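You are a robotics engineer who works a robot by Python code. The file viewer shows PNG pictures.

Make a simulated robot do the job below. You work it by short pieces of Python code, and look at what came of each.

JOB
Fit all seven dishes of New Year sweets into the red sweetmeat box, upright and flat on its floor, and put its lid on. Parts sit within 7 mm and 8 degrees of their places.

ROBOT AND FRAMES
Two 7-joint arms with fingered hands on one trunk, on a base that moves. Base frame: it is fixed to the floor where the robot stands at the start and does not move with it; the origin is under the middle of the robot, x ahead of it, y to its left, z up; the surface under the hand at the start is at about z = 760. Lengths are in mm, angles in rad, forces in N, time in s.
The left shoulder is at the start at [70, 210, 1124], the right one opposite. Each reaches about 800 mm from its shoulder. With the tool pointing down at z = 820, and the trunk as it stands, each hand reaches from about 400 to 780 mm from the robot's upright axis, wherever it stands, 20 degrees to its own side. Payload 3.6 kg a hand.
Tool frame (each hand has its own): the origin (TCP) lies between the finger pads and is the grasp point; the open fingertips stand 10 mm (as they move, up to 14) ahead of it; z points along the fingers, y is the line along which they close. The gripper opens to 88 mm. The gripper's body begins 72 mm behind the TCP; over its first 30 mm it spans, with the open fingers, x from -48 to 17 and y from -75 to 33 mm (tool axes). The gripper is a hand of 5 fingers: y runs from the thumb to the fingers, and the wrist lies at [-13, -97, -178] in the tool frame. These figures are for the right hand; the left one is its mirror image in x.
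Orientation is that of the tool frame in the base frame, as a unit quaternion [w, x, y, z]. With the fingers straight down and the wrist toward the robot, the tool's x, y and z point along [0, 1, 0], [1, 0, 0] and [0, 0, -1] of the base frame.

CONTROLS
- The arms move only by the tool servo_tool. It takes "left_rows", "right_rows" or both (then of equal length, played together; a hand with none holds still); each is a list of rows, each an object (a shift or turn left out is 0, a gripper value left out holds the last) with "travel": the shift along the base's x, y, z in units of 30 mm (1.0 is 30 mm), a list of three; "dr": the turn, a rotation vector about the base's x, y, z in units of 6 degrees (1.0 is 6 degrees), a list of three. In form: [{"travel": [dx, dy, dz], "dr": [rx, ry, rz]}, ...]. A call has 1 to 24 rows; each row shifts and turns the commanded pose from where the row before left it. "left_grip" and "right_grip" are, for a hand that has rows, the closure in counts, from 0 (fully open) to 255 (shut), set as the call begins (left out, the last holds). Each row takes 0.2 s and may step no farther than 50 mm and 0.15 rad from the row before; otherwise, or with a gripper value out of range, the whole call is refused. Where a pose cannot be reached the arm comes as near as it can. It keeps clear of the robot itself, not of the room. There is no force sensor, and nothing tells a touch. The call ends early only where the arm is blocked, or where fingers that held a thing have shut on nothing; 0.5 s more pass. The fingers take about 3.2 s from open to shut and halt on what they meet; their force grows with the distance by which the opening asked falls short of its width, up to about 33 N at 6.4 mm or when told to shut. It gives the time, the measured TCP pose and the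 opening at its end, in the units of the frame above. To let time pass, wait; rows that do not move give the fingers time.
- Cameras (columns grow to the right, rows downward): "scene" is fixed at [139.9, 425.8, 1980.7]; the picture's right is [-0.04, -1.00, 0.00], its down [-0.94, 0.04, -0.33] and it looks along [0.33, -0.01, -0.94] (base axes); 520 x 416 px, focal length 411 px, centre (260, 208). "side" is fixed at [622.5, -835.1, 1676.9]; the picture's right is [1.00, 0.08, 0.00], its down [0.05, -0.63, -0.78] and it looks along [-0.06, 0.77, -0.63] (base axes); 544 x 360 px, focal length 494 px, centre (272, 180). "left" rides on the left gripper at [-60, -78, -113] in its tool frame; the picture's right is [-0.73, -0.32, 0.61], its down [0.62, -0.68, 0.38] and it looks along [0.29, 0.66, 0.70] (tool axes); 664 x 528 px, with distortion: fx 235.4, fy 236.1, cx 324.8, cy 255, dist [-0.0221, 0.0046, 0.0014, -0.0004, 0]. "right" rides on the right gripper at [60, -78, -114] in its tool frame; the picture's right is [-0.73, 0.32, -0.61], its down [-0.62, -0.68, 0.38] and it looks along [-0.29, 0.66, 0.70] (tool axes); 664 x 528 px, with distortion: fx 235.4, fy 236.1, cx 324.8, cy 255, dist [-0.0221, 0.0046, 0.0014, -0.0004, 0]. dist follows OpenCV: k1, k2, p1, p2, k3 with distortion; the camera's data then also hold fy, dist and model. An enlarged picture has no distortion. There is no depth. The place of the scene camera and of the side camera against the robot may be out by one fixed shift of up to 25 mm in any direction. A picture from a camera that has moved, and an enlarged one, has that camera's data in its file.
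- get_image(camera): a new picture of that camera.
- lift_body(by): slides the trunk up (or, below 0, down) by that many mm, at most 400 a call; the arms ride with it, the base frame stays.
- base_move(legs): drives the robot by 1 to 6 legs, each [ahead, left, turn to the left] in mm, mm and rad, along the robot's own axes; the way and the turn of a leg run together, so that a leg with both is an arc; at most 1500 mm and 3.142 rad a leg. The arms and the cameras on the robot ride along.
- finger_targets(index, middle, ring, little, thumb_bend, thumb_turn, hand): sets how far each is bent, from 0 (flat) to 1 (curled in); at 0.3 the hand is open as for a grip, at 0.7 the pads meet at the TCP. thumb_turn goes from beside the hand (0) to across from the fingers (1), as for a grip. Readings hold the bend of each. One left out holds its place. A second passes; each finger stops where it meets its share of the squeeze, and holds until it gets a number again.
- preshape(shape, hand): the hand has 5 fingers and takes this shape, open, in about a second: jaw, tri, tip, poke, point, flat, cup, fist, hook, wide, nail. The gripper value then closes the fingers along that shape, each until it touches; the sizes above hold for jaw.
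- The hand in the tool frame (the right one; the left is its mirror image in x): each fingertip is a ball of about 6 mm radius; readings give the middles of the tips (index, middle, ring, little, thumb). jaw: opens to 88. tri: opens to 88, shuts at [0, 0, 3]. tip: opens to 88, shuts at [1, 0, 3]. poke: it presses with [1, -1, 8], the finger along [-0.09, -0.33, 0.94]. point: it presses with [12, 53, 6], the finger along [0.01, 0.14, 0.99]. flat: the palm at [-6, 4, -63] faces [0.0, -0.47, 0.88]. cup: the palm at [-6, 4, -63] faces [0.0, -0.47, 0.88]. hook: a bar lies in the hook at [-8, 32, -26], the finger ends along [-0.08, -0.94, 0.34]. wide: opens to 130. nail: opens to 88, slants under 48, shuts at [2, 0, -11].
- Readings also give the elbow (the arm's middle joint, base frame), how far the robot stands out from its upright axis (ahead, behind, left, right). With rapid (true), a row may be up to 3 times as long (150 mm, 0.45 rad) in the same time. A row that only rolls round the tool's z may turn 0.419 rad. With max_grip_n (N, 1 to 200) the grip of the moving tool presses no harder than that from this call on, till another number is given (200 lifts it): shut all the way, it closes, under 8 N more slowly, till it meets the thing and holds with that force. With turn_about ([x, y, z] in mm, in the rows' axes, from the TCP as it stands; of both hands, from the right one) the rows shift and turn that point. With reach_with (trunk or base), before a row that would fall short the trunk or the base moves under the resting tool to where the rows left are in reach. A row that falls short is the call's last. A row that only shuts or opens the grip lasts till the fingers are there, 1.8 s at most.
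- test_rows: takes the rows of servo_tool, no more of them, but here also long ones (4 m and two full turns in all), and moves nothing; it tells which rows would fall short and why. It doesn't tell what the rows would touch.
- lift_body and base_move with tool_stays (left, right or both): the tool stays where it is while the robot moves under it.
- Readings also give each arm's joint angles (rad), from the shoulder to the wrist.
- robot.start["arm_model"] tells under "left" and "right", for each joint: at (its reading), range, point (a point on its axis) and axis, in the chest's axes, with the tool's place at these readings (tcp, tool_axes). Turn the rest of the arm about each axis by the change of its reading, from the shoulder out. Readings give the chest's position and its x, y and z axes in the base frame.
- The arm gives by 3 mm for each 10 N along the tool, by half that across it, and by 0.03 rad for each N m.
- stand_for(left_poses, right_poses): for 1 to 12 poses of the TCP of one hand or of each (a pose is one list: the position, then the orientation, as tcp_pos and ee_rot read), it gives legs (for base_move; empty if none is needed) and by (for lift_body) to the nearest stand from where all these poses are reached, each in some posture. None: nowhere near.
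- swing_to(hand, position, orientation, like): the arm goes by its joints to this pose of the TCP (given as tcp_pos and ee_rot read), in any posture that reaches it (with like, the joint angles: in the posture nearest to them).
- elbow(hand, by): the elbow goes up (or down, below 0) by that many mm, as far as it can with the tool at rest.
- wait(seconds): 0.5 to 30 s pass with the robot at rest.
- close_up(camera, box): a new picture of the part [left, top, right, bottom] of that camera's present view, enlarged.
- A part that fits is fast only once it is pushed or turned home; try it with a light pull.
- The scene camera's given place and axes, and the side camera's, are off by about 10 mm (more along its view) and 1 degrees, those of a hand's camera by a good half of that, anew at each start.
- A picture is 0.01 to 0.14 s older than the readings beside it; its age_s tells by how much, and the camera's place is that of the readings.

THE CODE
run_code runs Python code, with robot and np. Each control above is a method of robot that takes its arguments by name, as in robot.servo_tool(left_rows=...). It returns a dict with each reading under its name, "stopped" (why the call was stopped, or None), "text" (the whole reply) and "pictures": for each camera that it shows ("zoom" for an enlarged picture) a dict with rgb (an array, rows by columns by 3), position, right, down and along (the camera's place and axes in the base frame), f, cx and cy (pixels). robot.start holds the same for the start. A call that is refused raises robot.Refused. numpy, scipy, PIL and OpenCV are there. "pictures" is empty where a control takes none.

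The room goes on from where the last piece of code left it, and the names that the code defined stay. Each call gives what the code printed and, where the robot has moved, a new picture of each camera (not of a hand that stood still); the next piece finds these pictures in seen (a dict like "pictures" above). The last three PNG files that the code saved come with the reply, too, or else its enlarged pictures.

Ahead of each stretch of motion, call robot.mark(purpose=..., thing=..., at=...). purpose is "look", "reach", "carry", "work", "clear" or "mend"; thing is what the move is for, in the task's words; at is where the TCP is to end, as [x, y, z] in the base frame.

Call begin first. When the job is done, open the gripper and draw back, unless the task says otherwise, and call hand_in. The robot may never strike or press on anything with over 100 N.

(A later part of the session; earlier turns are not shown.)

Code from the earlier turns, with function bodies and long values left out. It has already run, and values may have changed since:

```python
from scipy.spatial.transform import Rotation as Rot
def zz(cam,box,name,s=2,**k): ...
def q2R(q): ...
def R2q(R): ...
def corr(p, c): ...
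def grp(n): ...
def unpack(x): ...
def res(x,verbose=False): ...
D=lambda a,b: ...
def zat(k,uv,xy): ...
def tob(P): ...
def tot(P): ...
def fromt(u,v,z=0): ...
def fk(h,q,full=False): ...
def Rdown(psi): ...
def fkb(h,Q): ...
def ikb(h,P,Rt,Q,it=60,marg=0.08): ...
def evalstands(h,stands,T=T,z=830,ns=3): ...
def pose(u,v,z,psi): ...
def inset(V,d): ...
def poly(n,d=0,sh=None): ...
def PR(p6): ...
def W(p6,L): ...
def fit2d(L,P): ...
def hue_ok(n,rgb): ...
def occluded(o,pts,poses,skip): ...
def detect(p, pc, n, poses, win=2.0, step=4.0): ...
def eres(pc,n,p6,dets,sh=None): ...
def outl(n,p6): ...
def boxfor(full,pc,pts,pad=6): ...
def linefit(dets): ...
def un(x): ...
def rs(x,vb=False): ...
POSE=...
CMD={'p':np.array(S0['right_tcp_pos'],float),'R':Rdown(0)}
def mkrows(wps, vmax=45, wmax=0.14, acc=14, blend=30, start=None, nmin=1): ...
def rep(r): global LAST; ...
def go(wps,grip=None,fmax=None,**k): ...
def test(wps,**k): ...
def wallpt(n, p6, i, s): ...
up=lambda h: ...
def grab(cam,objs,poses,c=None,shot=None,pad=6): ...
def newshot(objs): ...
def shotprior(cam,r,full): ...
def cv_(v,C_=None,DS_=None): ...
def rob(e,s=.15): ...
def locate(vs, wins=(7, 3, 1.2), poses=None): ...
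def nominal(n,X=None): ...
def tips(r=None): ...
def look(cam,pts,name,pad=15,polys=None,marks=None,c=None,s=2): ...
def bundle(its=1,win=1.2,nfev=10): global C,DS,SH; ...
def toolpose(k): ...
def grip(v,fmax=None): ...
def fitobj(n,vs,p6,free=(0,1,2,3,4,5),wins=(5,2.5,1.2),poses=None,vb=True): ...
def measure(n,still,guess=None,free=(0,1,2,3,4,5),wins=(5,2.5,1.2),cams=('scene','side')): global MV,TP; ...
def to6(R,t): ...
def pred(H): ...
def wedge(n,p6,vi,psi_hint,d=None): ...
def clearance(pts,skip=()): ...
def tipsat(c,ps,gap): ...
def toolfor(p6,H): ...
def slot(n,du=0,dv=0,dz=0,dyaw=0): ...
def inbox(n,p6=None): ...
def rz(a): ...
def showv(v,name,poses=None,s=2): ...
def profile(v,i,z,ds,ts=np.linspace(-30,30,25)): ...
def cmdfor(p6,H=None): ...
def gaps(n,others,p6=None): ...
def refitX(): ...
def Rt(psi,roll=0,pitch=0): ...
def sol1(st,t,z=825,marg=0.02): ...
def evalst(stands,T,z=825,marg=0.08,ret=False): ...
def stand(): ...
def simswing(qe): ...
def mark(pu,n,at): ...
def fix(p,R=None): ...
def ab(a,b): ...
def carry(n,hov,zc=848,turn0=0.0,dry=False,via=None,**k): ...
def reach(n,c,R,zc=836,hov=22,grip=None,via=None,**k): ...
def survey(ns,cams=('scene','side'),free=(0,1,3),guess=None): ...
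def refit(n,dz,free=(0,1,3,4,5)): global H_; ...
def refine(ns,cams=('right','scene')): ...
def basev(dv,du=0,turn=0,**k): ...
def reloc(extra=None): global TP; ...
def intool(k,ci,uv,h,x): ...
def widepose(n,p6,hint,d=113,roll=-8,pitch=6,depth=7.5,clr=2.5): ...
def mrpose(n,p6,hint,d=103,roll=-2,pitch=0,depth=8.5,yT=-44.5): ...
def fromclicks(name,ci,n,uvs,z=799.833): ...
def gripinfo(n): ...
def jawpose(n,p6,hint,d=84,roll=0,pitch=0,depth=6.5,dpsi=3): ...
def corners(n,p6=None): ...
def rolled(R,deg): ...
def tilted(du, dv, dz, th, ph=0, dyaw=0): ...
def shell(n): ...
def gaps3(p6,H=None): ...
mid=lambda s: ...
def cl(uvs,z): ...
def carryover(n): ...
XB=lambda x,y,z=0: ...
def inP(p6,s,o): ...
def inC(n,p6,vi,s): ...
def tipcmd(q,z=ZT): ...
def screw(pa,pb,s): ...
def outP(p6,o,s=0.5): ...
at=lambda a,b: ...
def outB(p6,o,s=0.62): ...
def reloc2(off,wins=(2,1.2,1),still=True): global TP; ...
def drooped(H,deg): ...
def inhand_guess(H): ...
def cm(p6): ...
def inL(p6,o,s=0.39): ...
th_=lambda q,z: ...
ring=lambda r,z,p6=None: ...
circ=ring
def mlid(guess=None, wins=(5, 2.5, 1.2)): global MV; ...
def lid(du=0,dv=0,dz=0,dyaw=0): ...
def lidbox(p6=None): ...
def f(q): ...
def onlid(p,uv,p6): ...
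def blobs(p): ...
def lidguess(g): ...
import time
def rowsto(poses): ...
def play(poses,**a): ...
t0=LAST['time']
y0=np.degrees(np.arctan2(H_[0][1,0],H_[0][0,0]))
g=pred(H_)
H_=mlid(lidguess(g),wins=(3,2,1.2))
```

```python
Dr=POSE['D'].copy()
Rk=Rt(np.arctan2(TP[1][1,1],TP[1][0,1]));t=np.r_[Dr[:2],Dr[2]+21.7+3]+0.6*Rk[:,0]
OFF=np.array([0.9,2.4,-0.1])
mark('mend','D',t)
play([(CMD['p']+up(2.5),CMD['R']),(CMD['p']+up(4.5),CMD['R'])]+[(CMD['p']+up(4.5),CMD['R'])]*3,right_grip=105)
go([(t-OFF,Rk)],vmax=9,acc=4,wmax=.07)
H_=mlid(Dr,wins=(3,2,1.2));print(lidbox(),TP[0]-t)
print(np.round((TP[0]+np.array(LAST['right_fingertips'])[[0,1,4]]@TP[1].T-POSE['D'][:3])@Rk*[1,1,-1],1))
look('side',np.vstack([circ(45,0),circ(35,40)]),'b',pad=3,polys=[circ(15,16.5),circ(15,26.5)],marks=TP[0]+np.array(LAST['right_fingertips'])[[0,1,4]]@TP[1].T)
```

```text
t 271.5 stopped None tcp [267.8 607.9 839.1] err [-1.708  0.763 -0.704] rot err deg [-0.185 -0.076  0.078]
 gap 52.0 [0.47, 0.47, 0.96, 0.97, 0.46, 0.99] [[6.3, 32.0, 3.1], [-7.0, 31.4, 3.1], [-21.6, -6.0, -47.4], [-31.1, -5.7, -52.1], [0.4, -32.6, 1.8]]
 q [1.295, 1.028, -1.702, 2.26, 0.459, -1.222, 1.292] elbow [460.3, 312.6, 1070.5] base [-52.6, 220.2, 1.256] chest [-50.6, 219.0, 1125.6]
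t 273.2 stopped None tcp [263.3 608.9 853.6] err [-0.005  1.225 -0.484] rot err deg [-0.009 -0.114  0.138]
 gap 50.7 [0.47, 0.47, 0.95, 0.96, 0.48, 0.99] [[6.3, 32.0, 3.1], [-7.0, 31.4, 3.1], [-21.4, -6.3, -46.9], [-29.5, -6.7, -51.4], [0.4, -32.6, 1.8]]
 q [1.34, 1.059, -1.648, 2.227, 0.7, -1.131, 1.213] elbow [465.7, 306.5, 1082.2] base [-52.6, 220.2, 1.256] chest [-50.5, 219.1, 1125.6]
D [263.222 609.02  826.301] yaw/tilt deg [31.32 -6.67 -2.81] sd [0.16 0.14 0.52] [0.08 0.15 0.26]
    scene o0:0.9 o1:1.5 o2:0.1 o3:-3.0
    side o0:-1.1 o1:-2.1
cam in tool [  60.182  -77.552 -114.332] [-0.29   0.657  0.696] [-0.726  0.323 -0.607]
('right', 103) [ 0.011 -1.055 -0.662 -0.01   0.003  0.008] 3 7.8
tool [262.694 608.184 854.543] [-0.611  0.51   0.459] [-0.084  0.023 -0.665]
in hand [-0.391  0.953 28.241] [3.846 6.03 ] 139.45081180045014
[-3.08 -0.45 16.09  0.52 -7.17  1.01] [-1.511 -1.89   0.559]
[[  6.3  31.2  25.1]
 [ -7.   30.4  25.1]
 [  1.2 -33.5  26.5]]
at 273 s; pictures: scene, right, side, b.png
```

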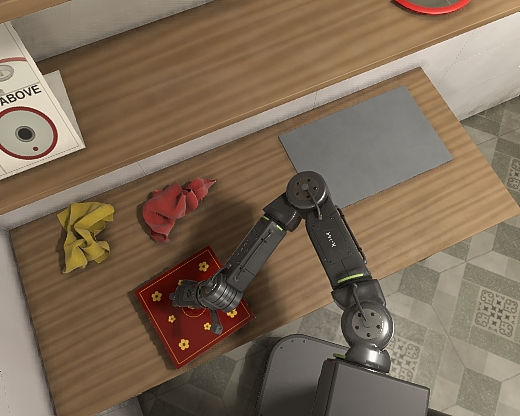

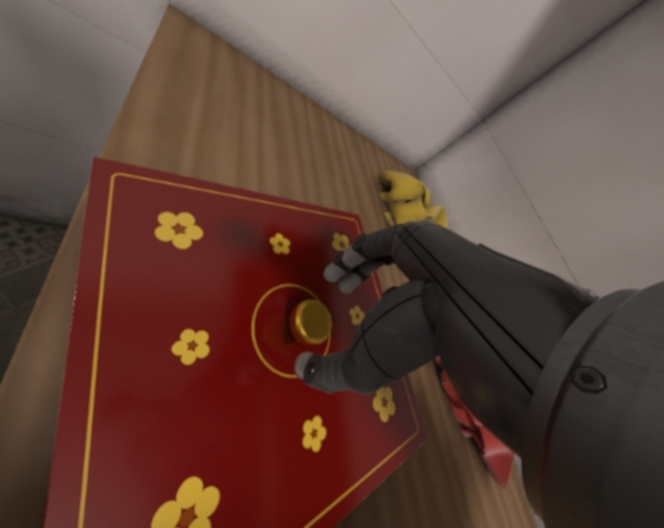

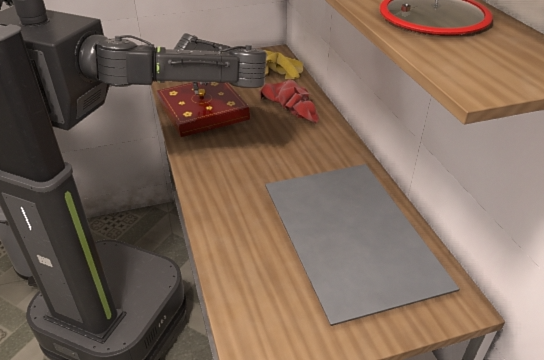

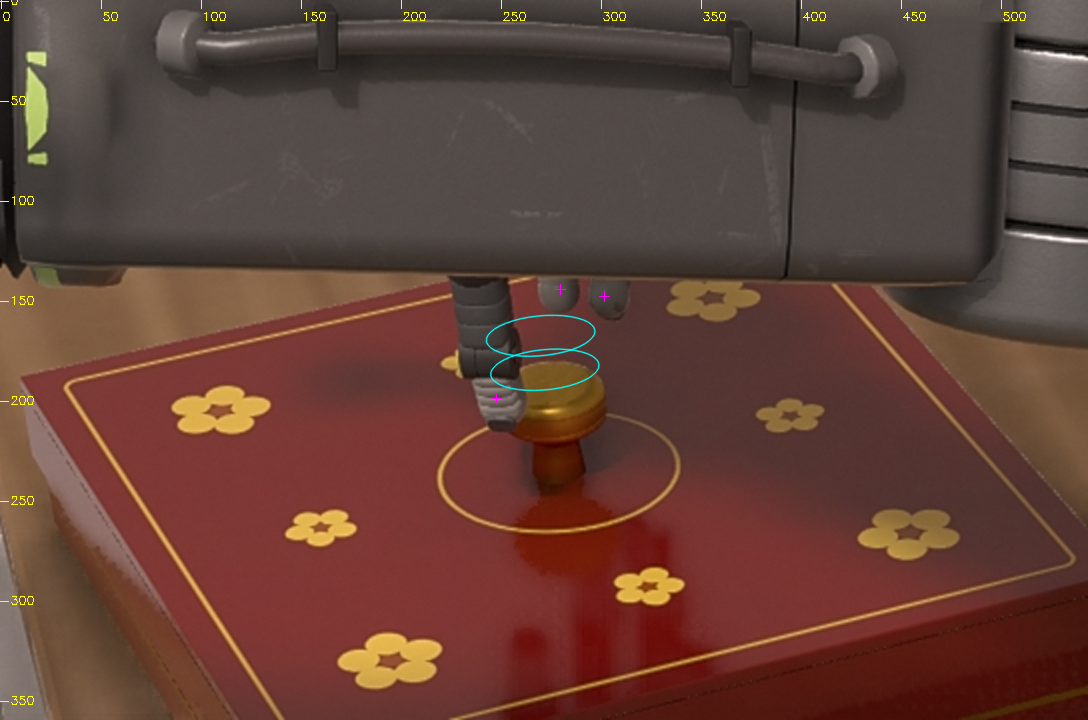

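```python
g=lidguess(lid(0,0,3));g=lidguess(g)
H_=mlid(g,wins=(3,2,1.2));print(lidbox())
bb=W(POSE['X'],[[-125,-125,-25],[125,125,30],[-125,125,30],[125,-125,30]])
look('side',bb,'a',pad=5)
look('scene',bb,'b',pad=5)
look('side',W(POSE['X'],[[-125,-125,-25],[-40,-125,30],[-125,-20,30]]),'c',pad=3)
```

```text
flowers 21 [-2.53 -0.48  1.1   0.55 -0.19  0.2 ]
flowers 21 [-2.55 -0.42  1.    0.51 -0.19  0.16]
D [263.742 609.095 811.289] yaw/tilt deg [31.25 -0.09  0.02] sd [0.07 0.09 0.1 ] [0.04 0.06 0.05]
    scene o0:-0.1 o1:0.1 o2:-0.1 o3:0.2
    side o0:0.0 o1:-0.1 o2:-0.1 o3:-0.1
cam in tool [  60.182  -77.552 -114.332] [-0.29   0.657  0.696] [-0.726  0.323 -0.607]
('right', 104) [ 1.46   0.042  1.268 -0.     0.     0.001] 4 0.2
tool [264.347 609.998 853.882] [ 1.042  2.324 -0.203] [0.088 0.011 0.008]
in hand [ 0.445 -1.047 42.592] [0.014 0.181] 140.1289535539861
[-2.59 -0.65  1.08  0.45 -0.07  0.07]
at 273 s; pictures: a.png, b.png, c.png
```

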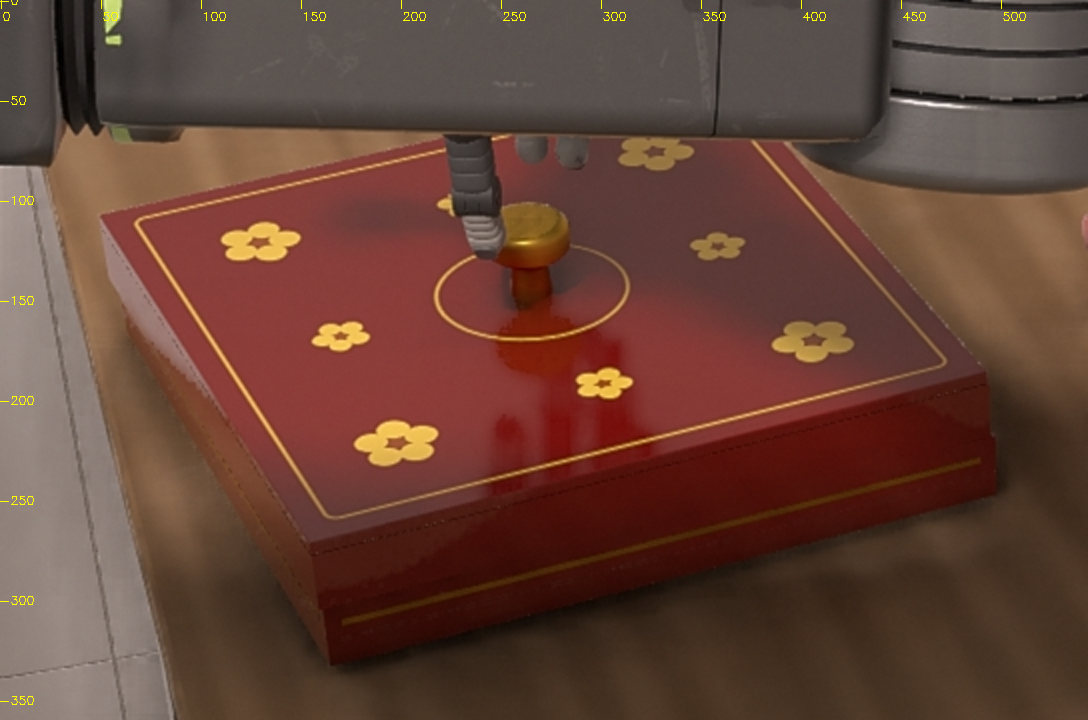

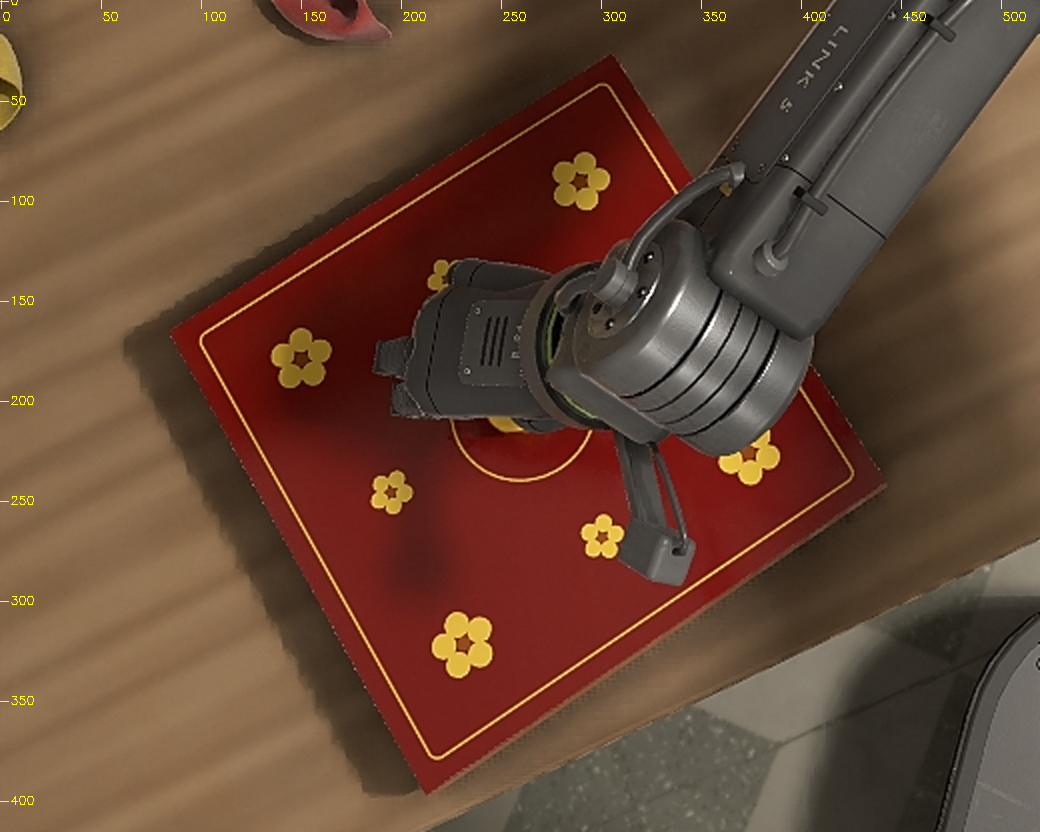

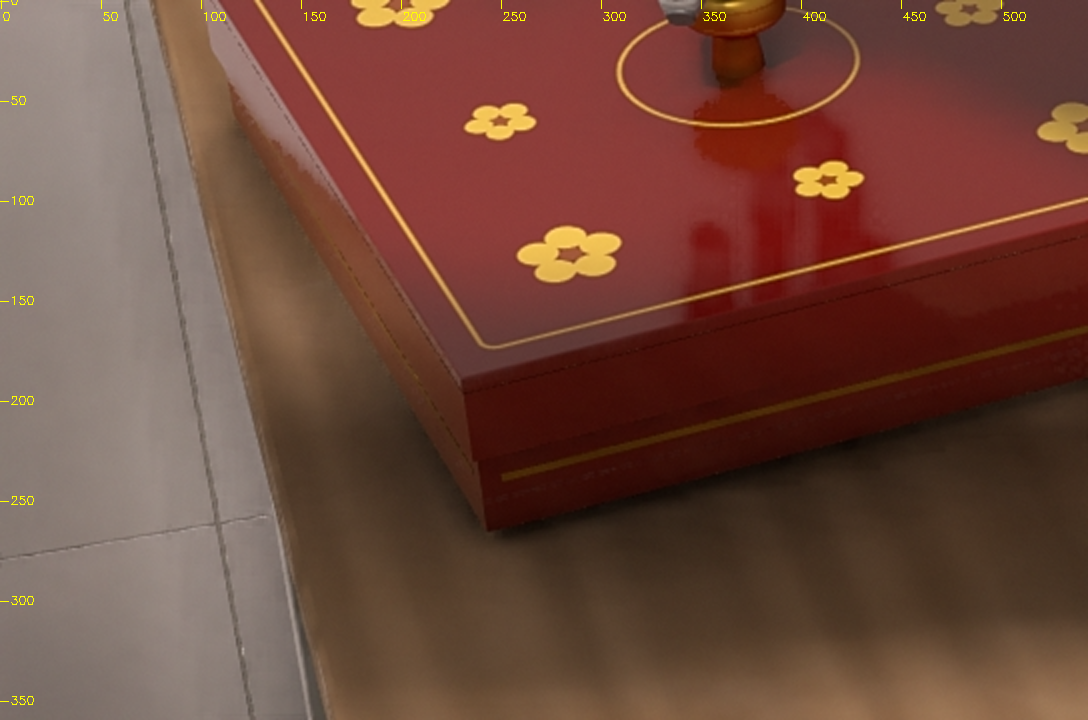

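```python
Dr=POSE['D'].copy();t=np.r_[Dr[:2],Dr[2]+22+3]+0.6*Rk[:,0]
ex,ey=PR(POSE['X'])[:,0],PR(POSE['X'])[:,1]
mark('work','D',t+2.3*ex+0.5*ey-up(2))
go([fix(t,Rk)],vmax=9,acc=5)
grip(255,fmax=14)
H_=mlid(lidguess(Dr),wins=(3,2,1.2));d=lidbox();print(d)
if abs(d[2]-1.1)<0.8:
    sh=(-0.2-d[0])*ex+(0-d[1])*ey;p0=CMD['p'].copy();R0=CMD['R'].copy()
    play([(p0+0.6*sh+up(0.3),R0),(p0+1.15*sh+up(0.3),R0),(p0+1.15*sh-up(1),R0),(p0+1.15*sh-up(2.2),R0)])
    H_=mlid(lidguess(lid(0,0,1)),wins=(3,2,1.2));print(lidbox())
look('side',bb,'a',pad=5)
```

```text
t 274.4 stopped None tcp [261.7 608.  836.8] err [-0.407  1.138  0.309] rot err deg [ 0.079 -0.103  0.146]
 gap 50.7 [0.47, 0.47, 0.95, 0.96, 0.48, 0.99] [[6.3, 32.0, 3.1], [-7.0, 31.4, 3.1], [-21.4, -6.3, -46.9], [-29.5, -6.7, -51.4], [0.4, -32.6, 1.8]]
 q [1.328, 1.045, -1.693, 2.21, 0.648, -1.103, 1.248] elbow [465.1, 304.9, 1081.0] base [-52.6, 220.2, 1.256] chest [-50.5, 219.0, 1125.1]
t 276.7 stopped None tcp [261.5 608.1 837.1] err [-0.607  1.238  0.609] rot err deg [0.202 0.002 0.146]
 gap 20.7 [0.61, 0.6, 1.0, 1.0, 0.59, 1.0] [[7.4, 15.7, 4.2], [-7.1, 17.1, 3.2], [-20.2, -6.2, -51.3], [-29.8, -6.7, -57.6], [0.3, -18.0, 2.2]]
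 q [1.328, 1.045, -1.693, 2.211, 0.648, -1.105, 1.25] elbow [465.1, 304.9, 1081.0] base [-52.6, 220.2, 1.256] chest [-50.6, 219.2, 1125.1]
flowers 19 [-2.73 -1.03  1.07  0.52 -0.33  0.26]
D [263.646 608.626 811.331] yaw/tilt deg [31.25 -0.11  0.03] sd [0.07 0.09 0.1 ] [0.04 0.06 0.05]
    scene o0:-0.1 o1:0.1 o2:-0.1 o3:0.2
    side o0:0.0 o1:-0.1 o2:-0.1 o3:-0.2
cam in tool [  59.35   -77.788 -113.247] [-0.292  0.656  0.696] [-0.727  0.322 -0.607]
('right', 105) [ 1.32  -1.408  1.046  0.    -0.001 -0.   ] 4 0.3
tool [262.445 609.519 836.79 ] [0.338 2.657 0.298] [0.171 0.111 0.005]
in hand [-1.371 -0.732 25.455] [0.102 0.181] 140.12032241026188
[-2.91 -1.    1.12  0.45 -0.08  0.08]
t 277.8 stopped None tcp [263.4 610.  835.9] err [-0.795  0.555  1.609] rot err deg [0.202 0.002 0.146]
 gap 20.5 [0.62, 0.61, 1.0, 1.0, 0.59, 1.0] [[7.0, 14.2, 4.0], [-8.0, 17.5, 2.6], [-20.9, -4.2, -55.2], [-31.1, -5.4, -58.8], [0.2, -18.6, 1.9]]
 q [1.328, 1.044, -1.691, 2.196, 0.654, -1.094, 1.239] elbow [461.8, 309.9, 1079.2] base [-52.6, 220.2, 1.256] chest [-51.7, 218.8, 1124.3]
flowers 20 [-0.14 -0.7   1.06  0.4  -0.32  0.21]
D [265.816 610.226 811.273] yaw/tilt deg [31.13 -0.12  0.05] sd [0.06 0.08 0.1 ] [0.04 0.06 0.05]
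    scene o0:-0.1 o1:-0.1 o2:-0.1 o3:0.1
    side o0:0.1 o1:0.1 o2:-0.1 o3:-0.1
cam in tool [  59.834  -77.253 -113.745] [-0.292  0.656  0.697] [-0.726  0.322 -0.607]
('right', 106) [ 1.743 -1.212  0.781 -0.    -0.001 -0.   ] 4 0.4
tool [264.26  611.777 836.439] [0.065 2.331 2.148] [0.156 0.11  0.012]
in hand [-1.818 -1.323 25.161] [0.076 0.178] 140.2493818258393
[-0.23 -0.74  1.07  0.33 -0.08  0.1 ]
at 278 s; pictures: scene, right, side, a.png
```

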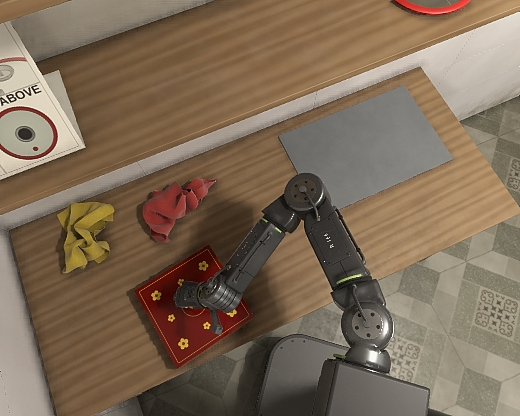

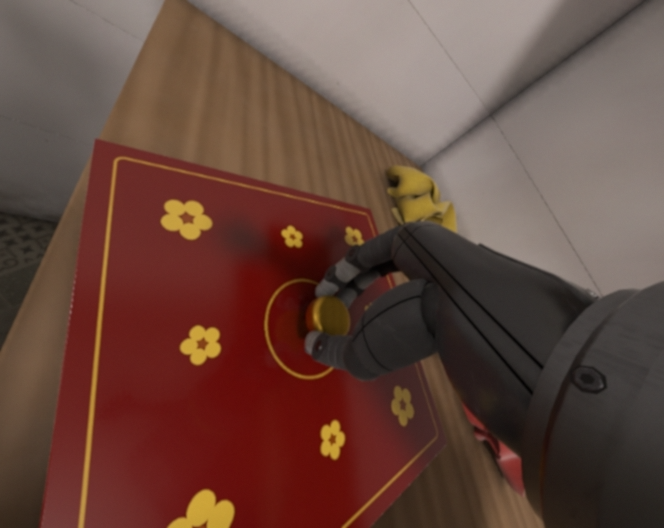

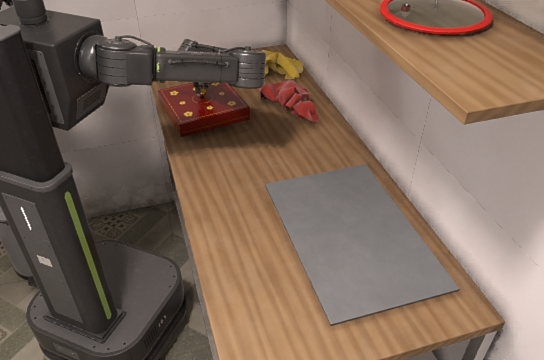

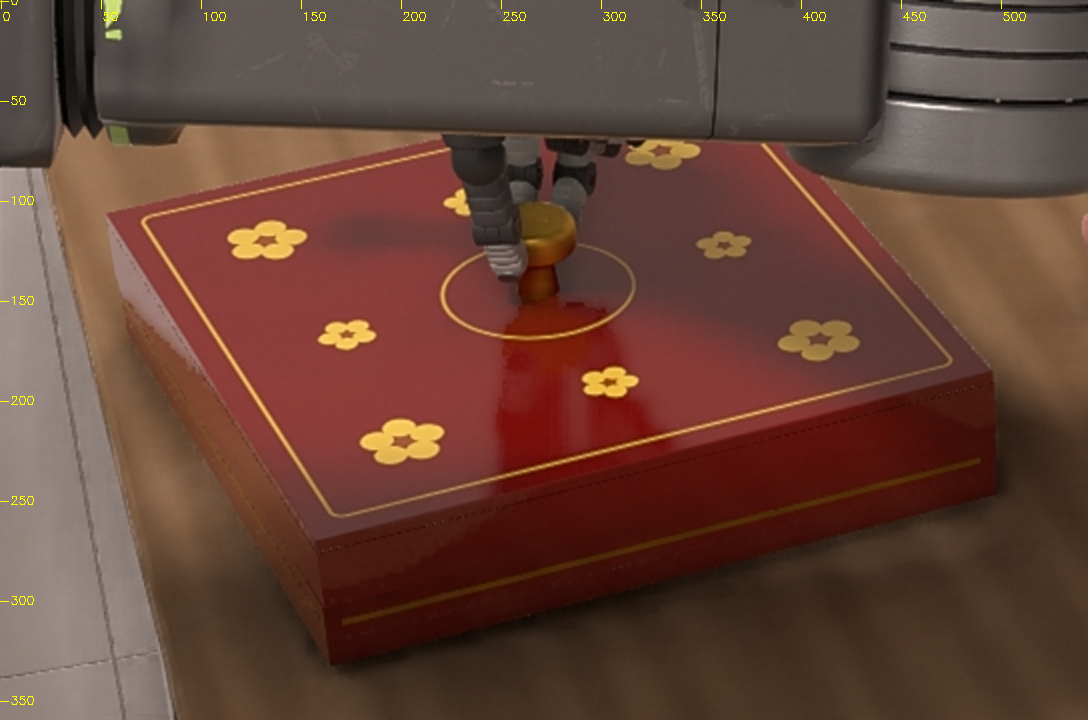

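```python
u0,v0,z0=tot(CMD['p']);pe=fromt(u0+15,v0-110,955)
mark('clear','D',pe)
rows,p,R=mkrows([(CMD['p']+up(55),None),(pe,None)],vmax=35,acc=7,blend=25)
rows=[{'travel':[0,0,0]}]*4+rows
txt=robot.test_rows(right_rows=rows)['text'];print(txt.split('\n')[0])
r=robot.servo_tool(right_rows=rows,right_grip=0);CMD['p'],CMD['R']=p,R;rep(r)
vs=sum([grab(c,['D'],POSE,shot=-1)[0] for c in ('scene','side')],[]);POSE['D']=fitobj('D',vs,POSE['D'],wins=(3,2,1.2));print(lidbox())
look('side',bb,'a',pad=5,polys=[W(POSE['X'],np.c_[poly('X'),np.full(4,-25.5)])]);look('scene',bb,'b',pad=5)
```

```text
every row is in reach
t 283.3 stopped None tcp [318.7 511.8 953.9] err [ 0.368 -0.721 -1.1  ] rot err deg [-0.149 -0.086  0.032]
 gap 80.6 [0.3, 0.3, 0.95, 0.96, 0.35, 0.97] [[6.6, 49.4, 2.0], [-7.3, 50.2, 2.7], [-20.8, -5.7, -45.8], [-31.1, -7.1, -52.2], [-0.5, -50.0, 1.4]]
 q [1.536, 1.515, -1.499, 2.506, 1.1, -1.176, 0.925] elbow [474.0, 170.3, 1125.0] base [-52.6, 220.2, 1.256] chest [-49.6, 218.2, 1125.1]
D [265.846 610.171 811.388] yaw/tilt deg [31.13 -0.03 -0.03] sd [0.08 0.11 0.3 ] [0.05 0.12 0.1 ]
    scene o0:-0.0 o1:-0.1 o2:-0.1 o3:-0.0
    side o1:-0.0 o2:-0.0
[-0.23 -0.8   1.18  0.33 -0.04 -0.01]
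at 284 s; pictures: scene, right, side, a.png, b.png
```

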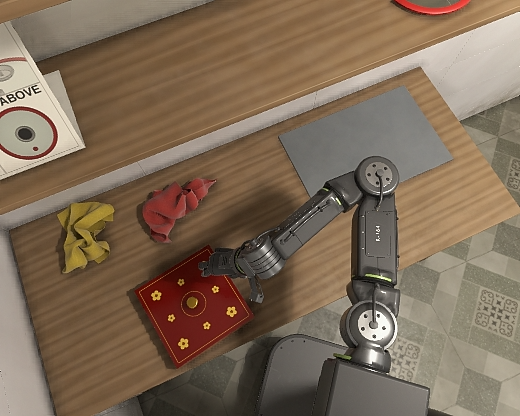

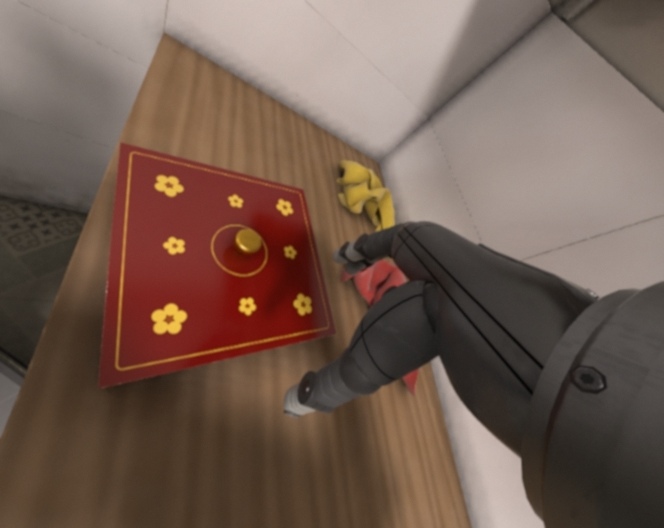

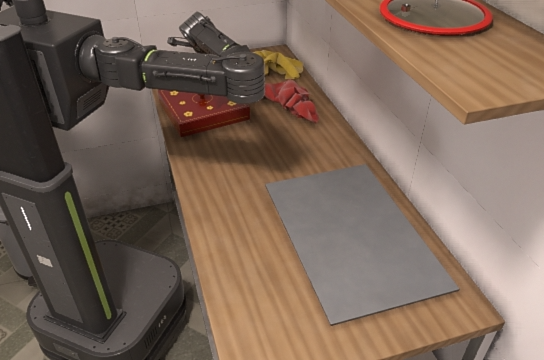

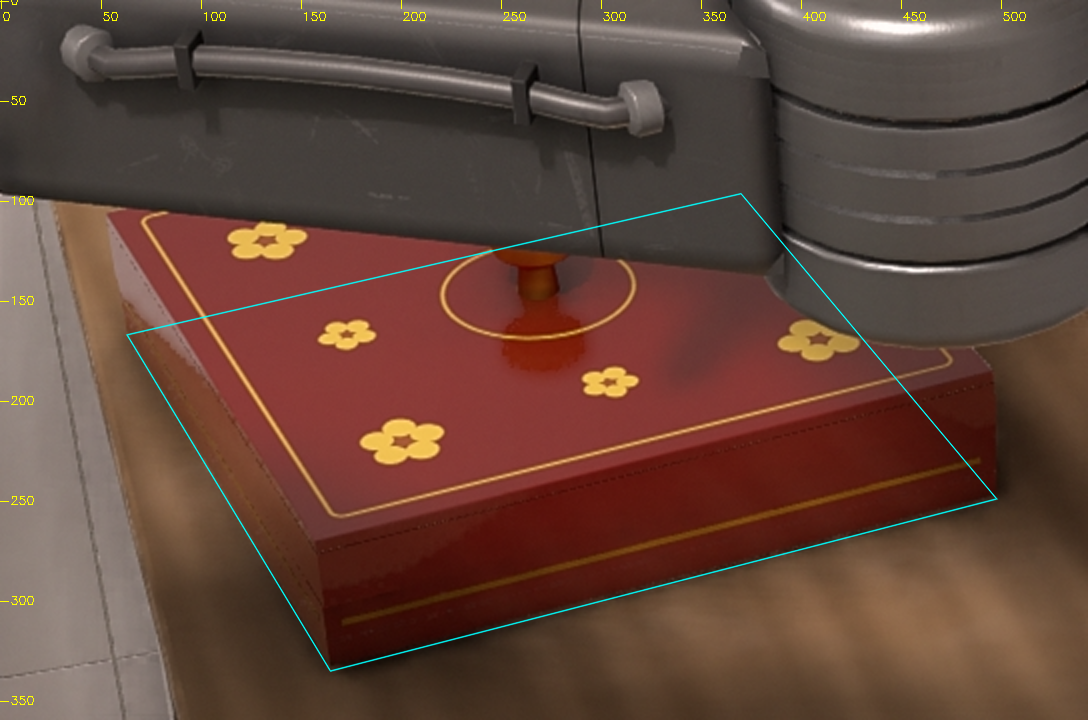

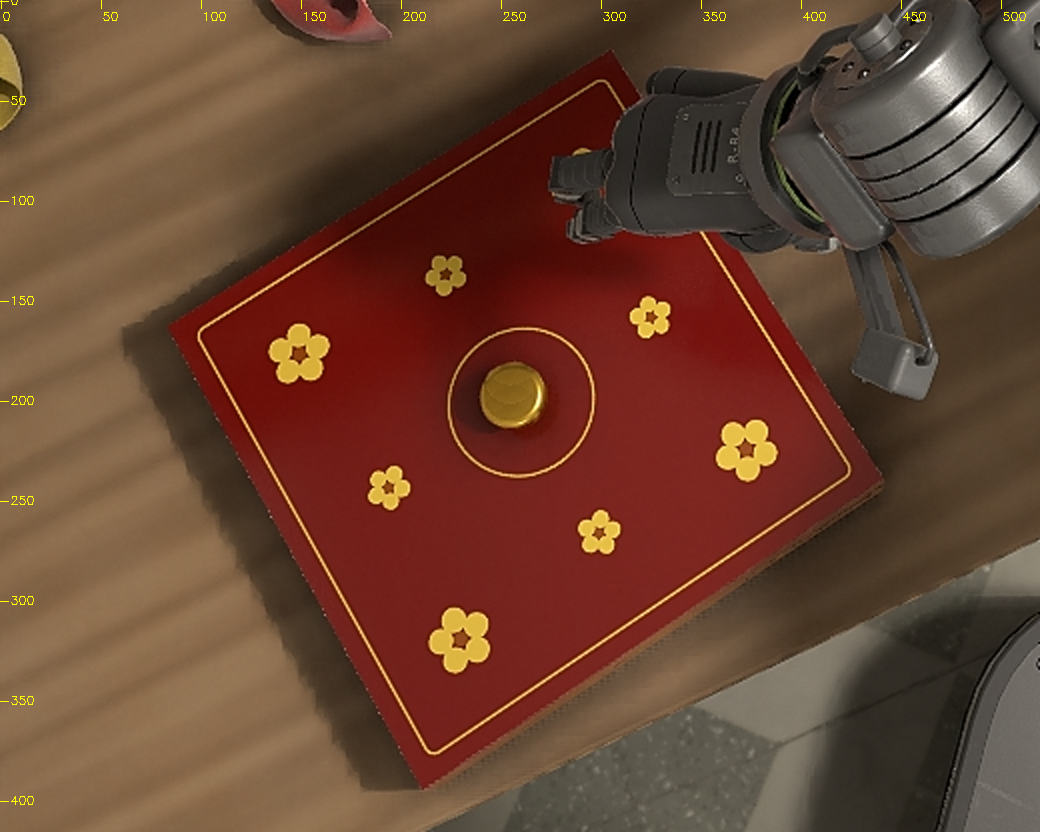

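Request:
hand_in()

```text
Handed in.
```

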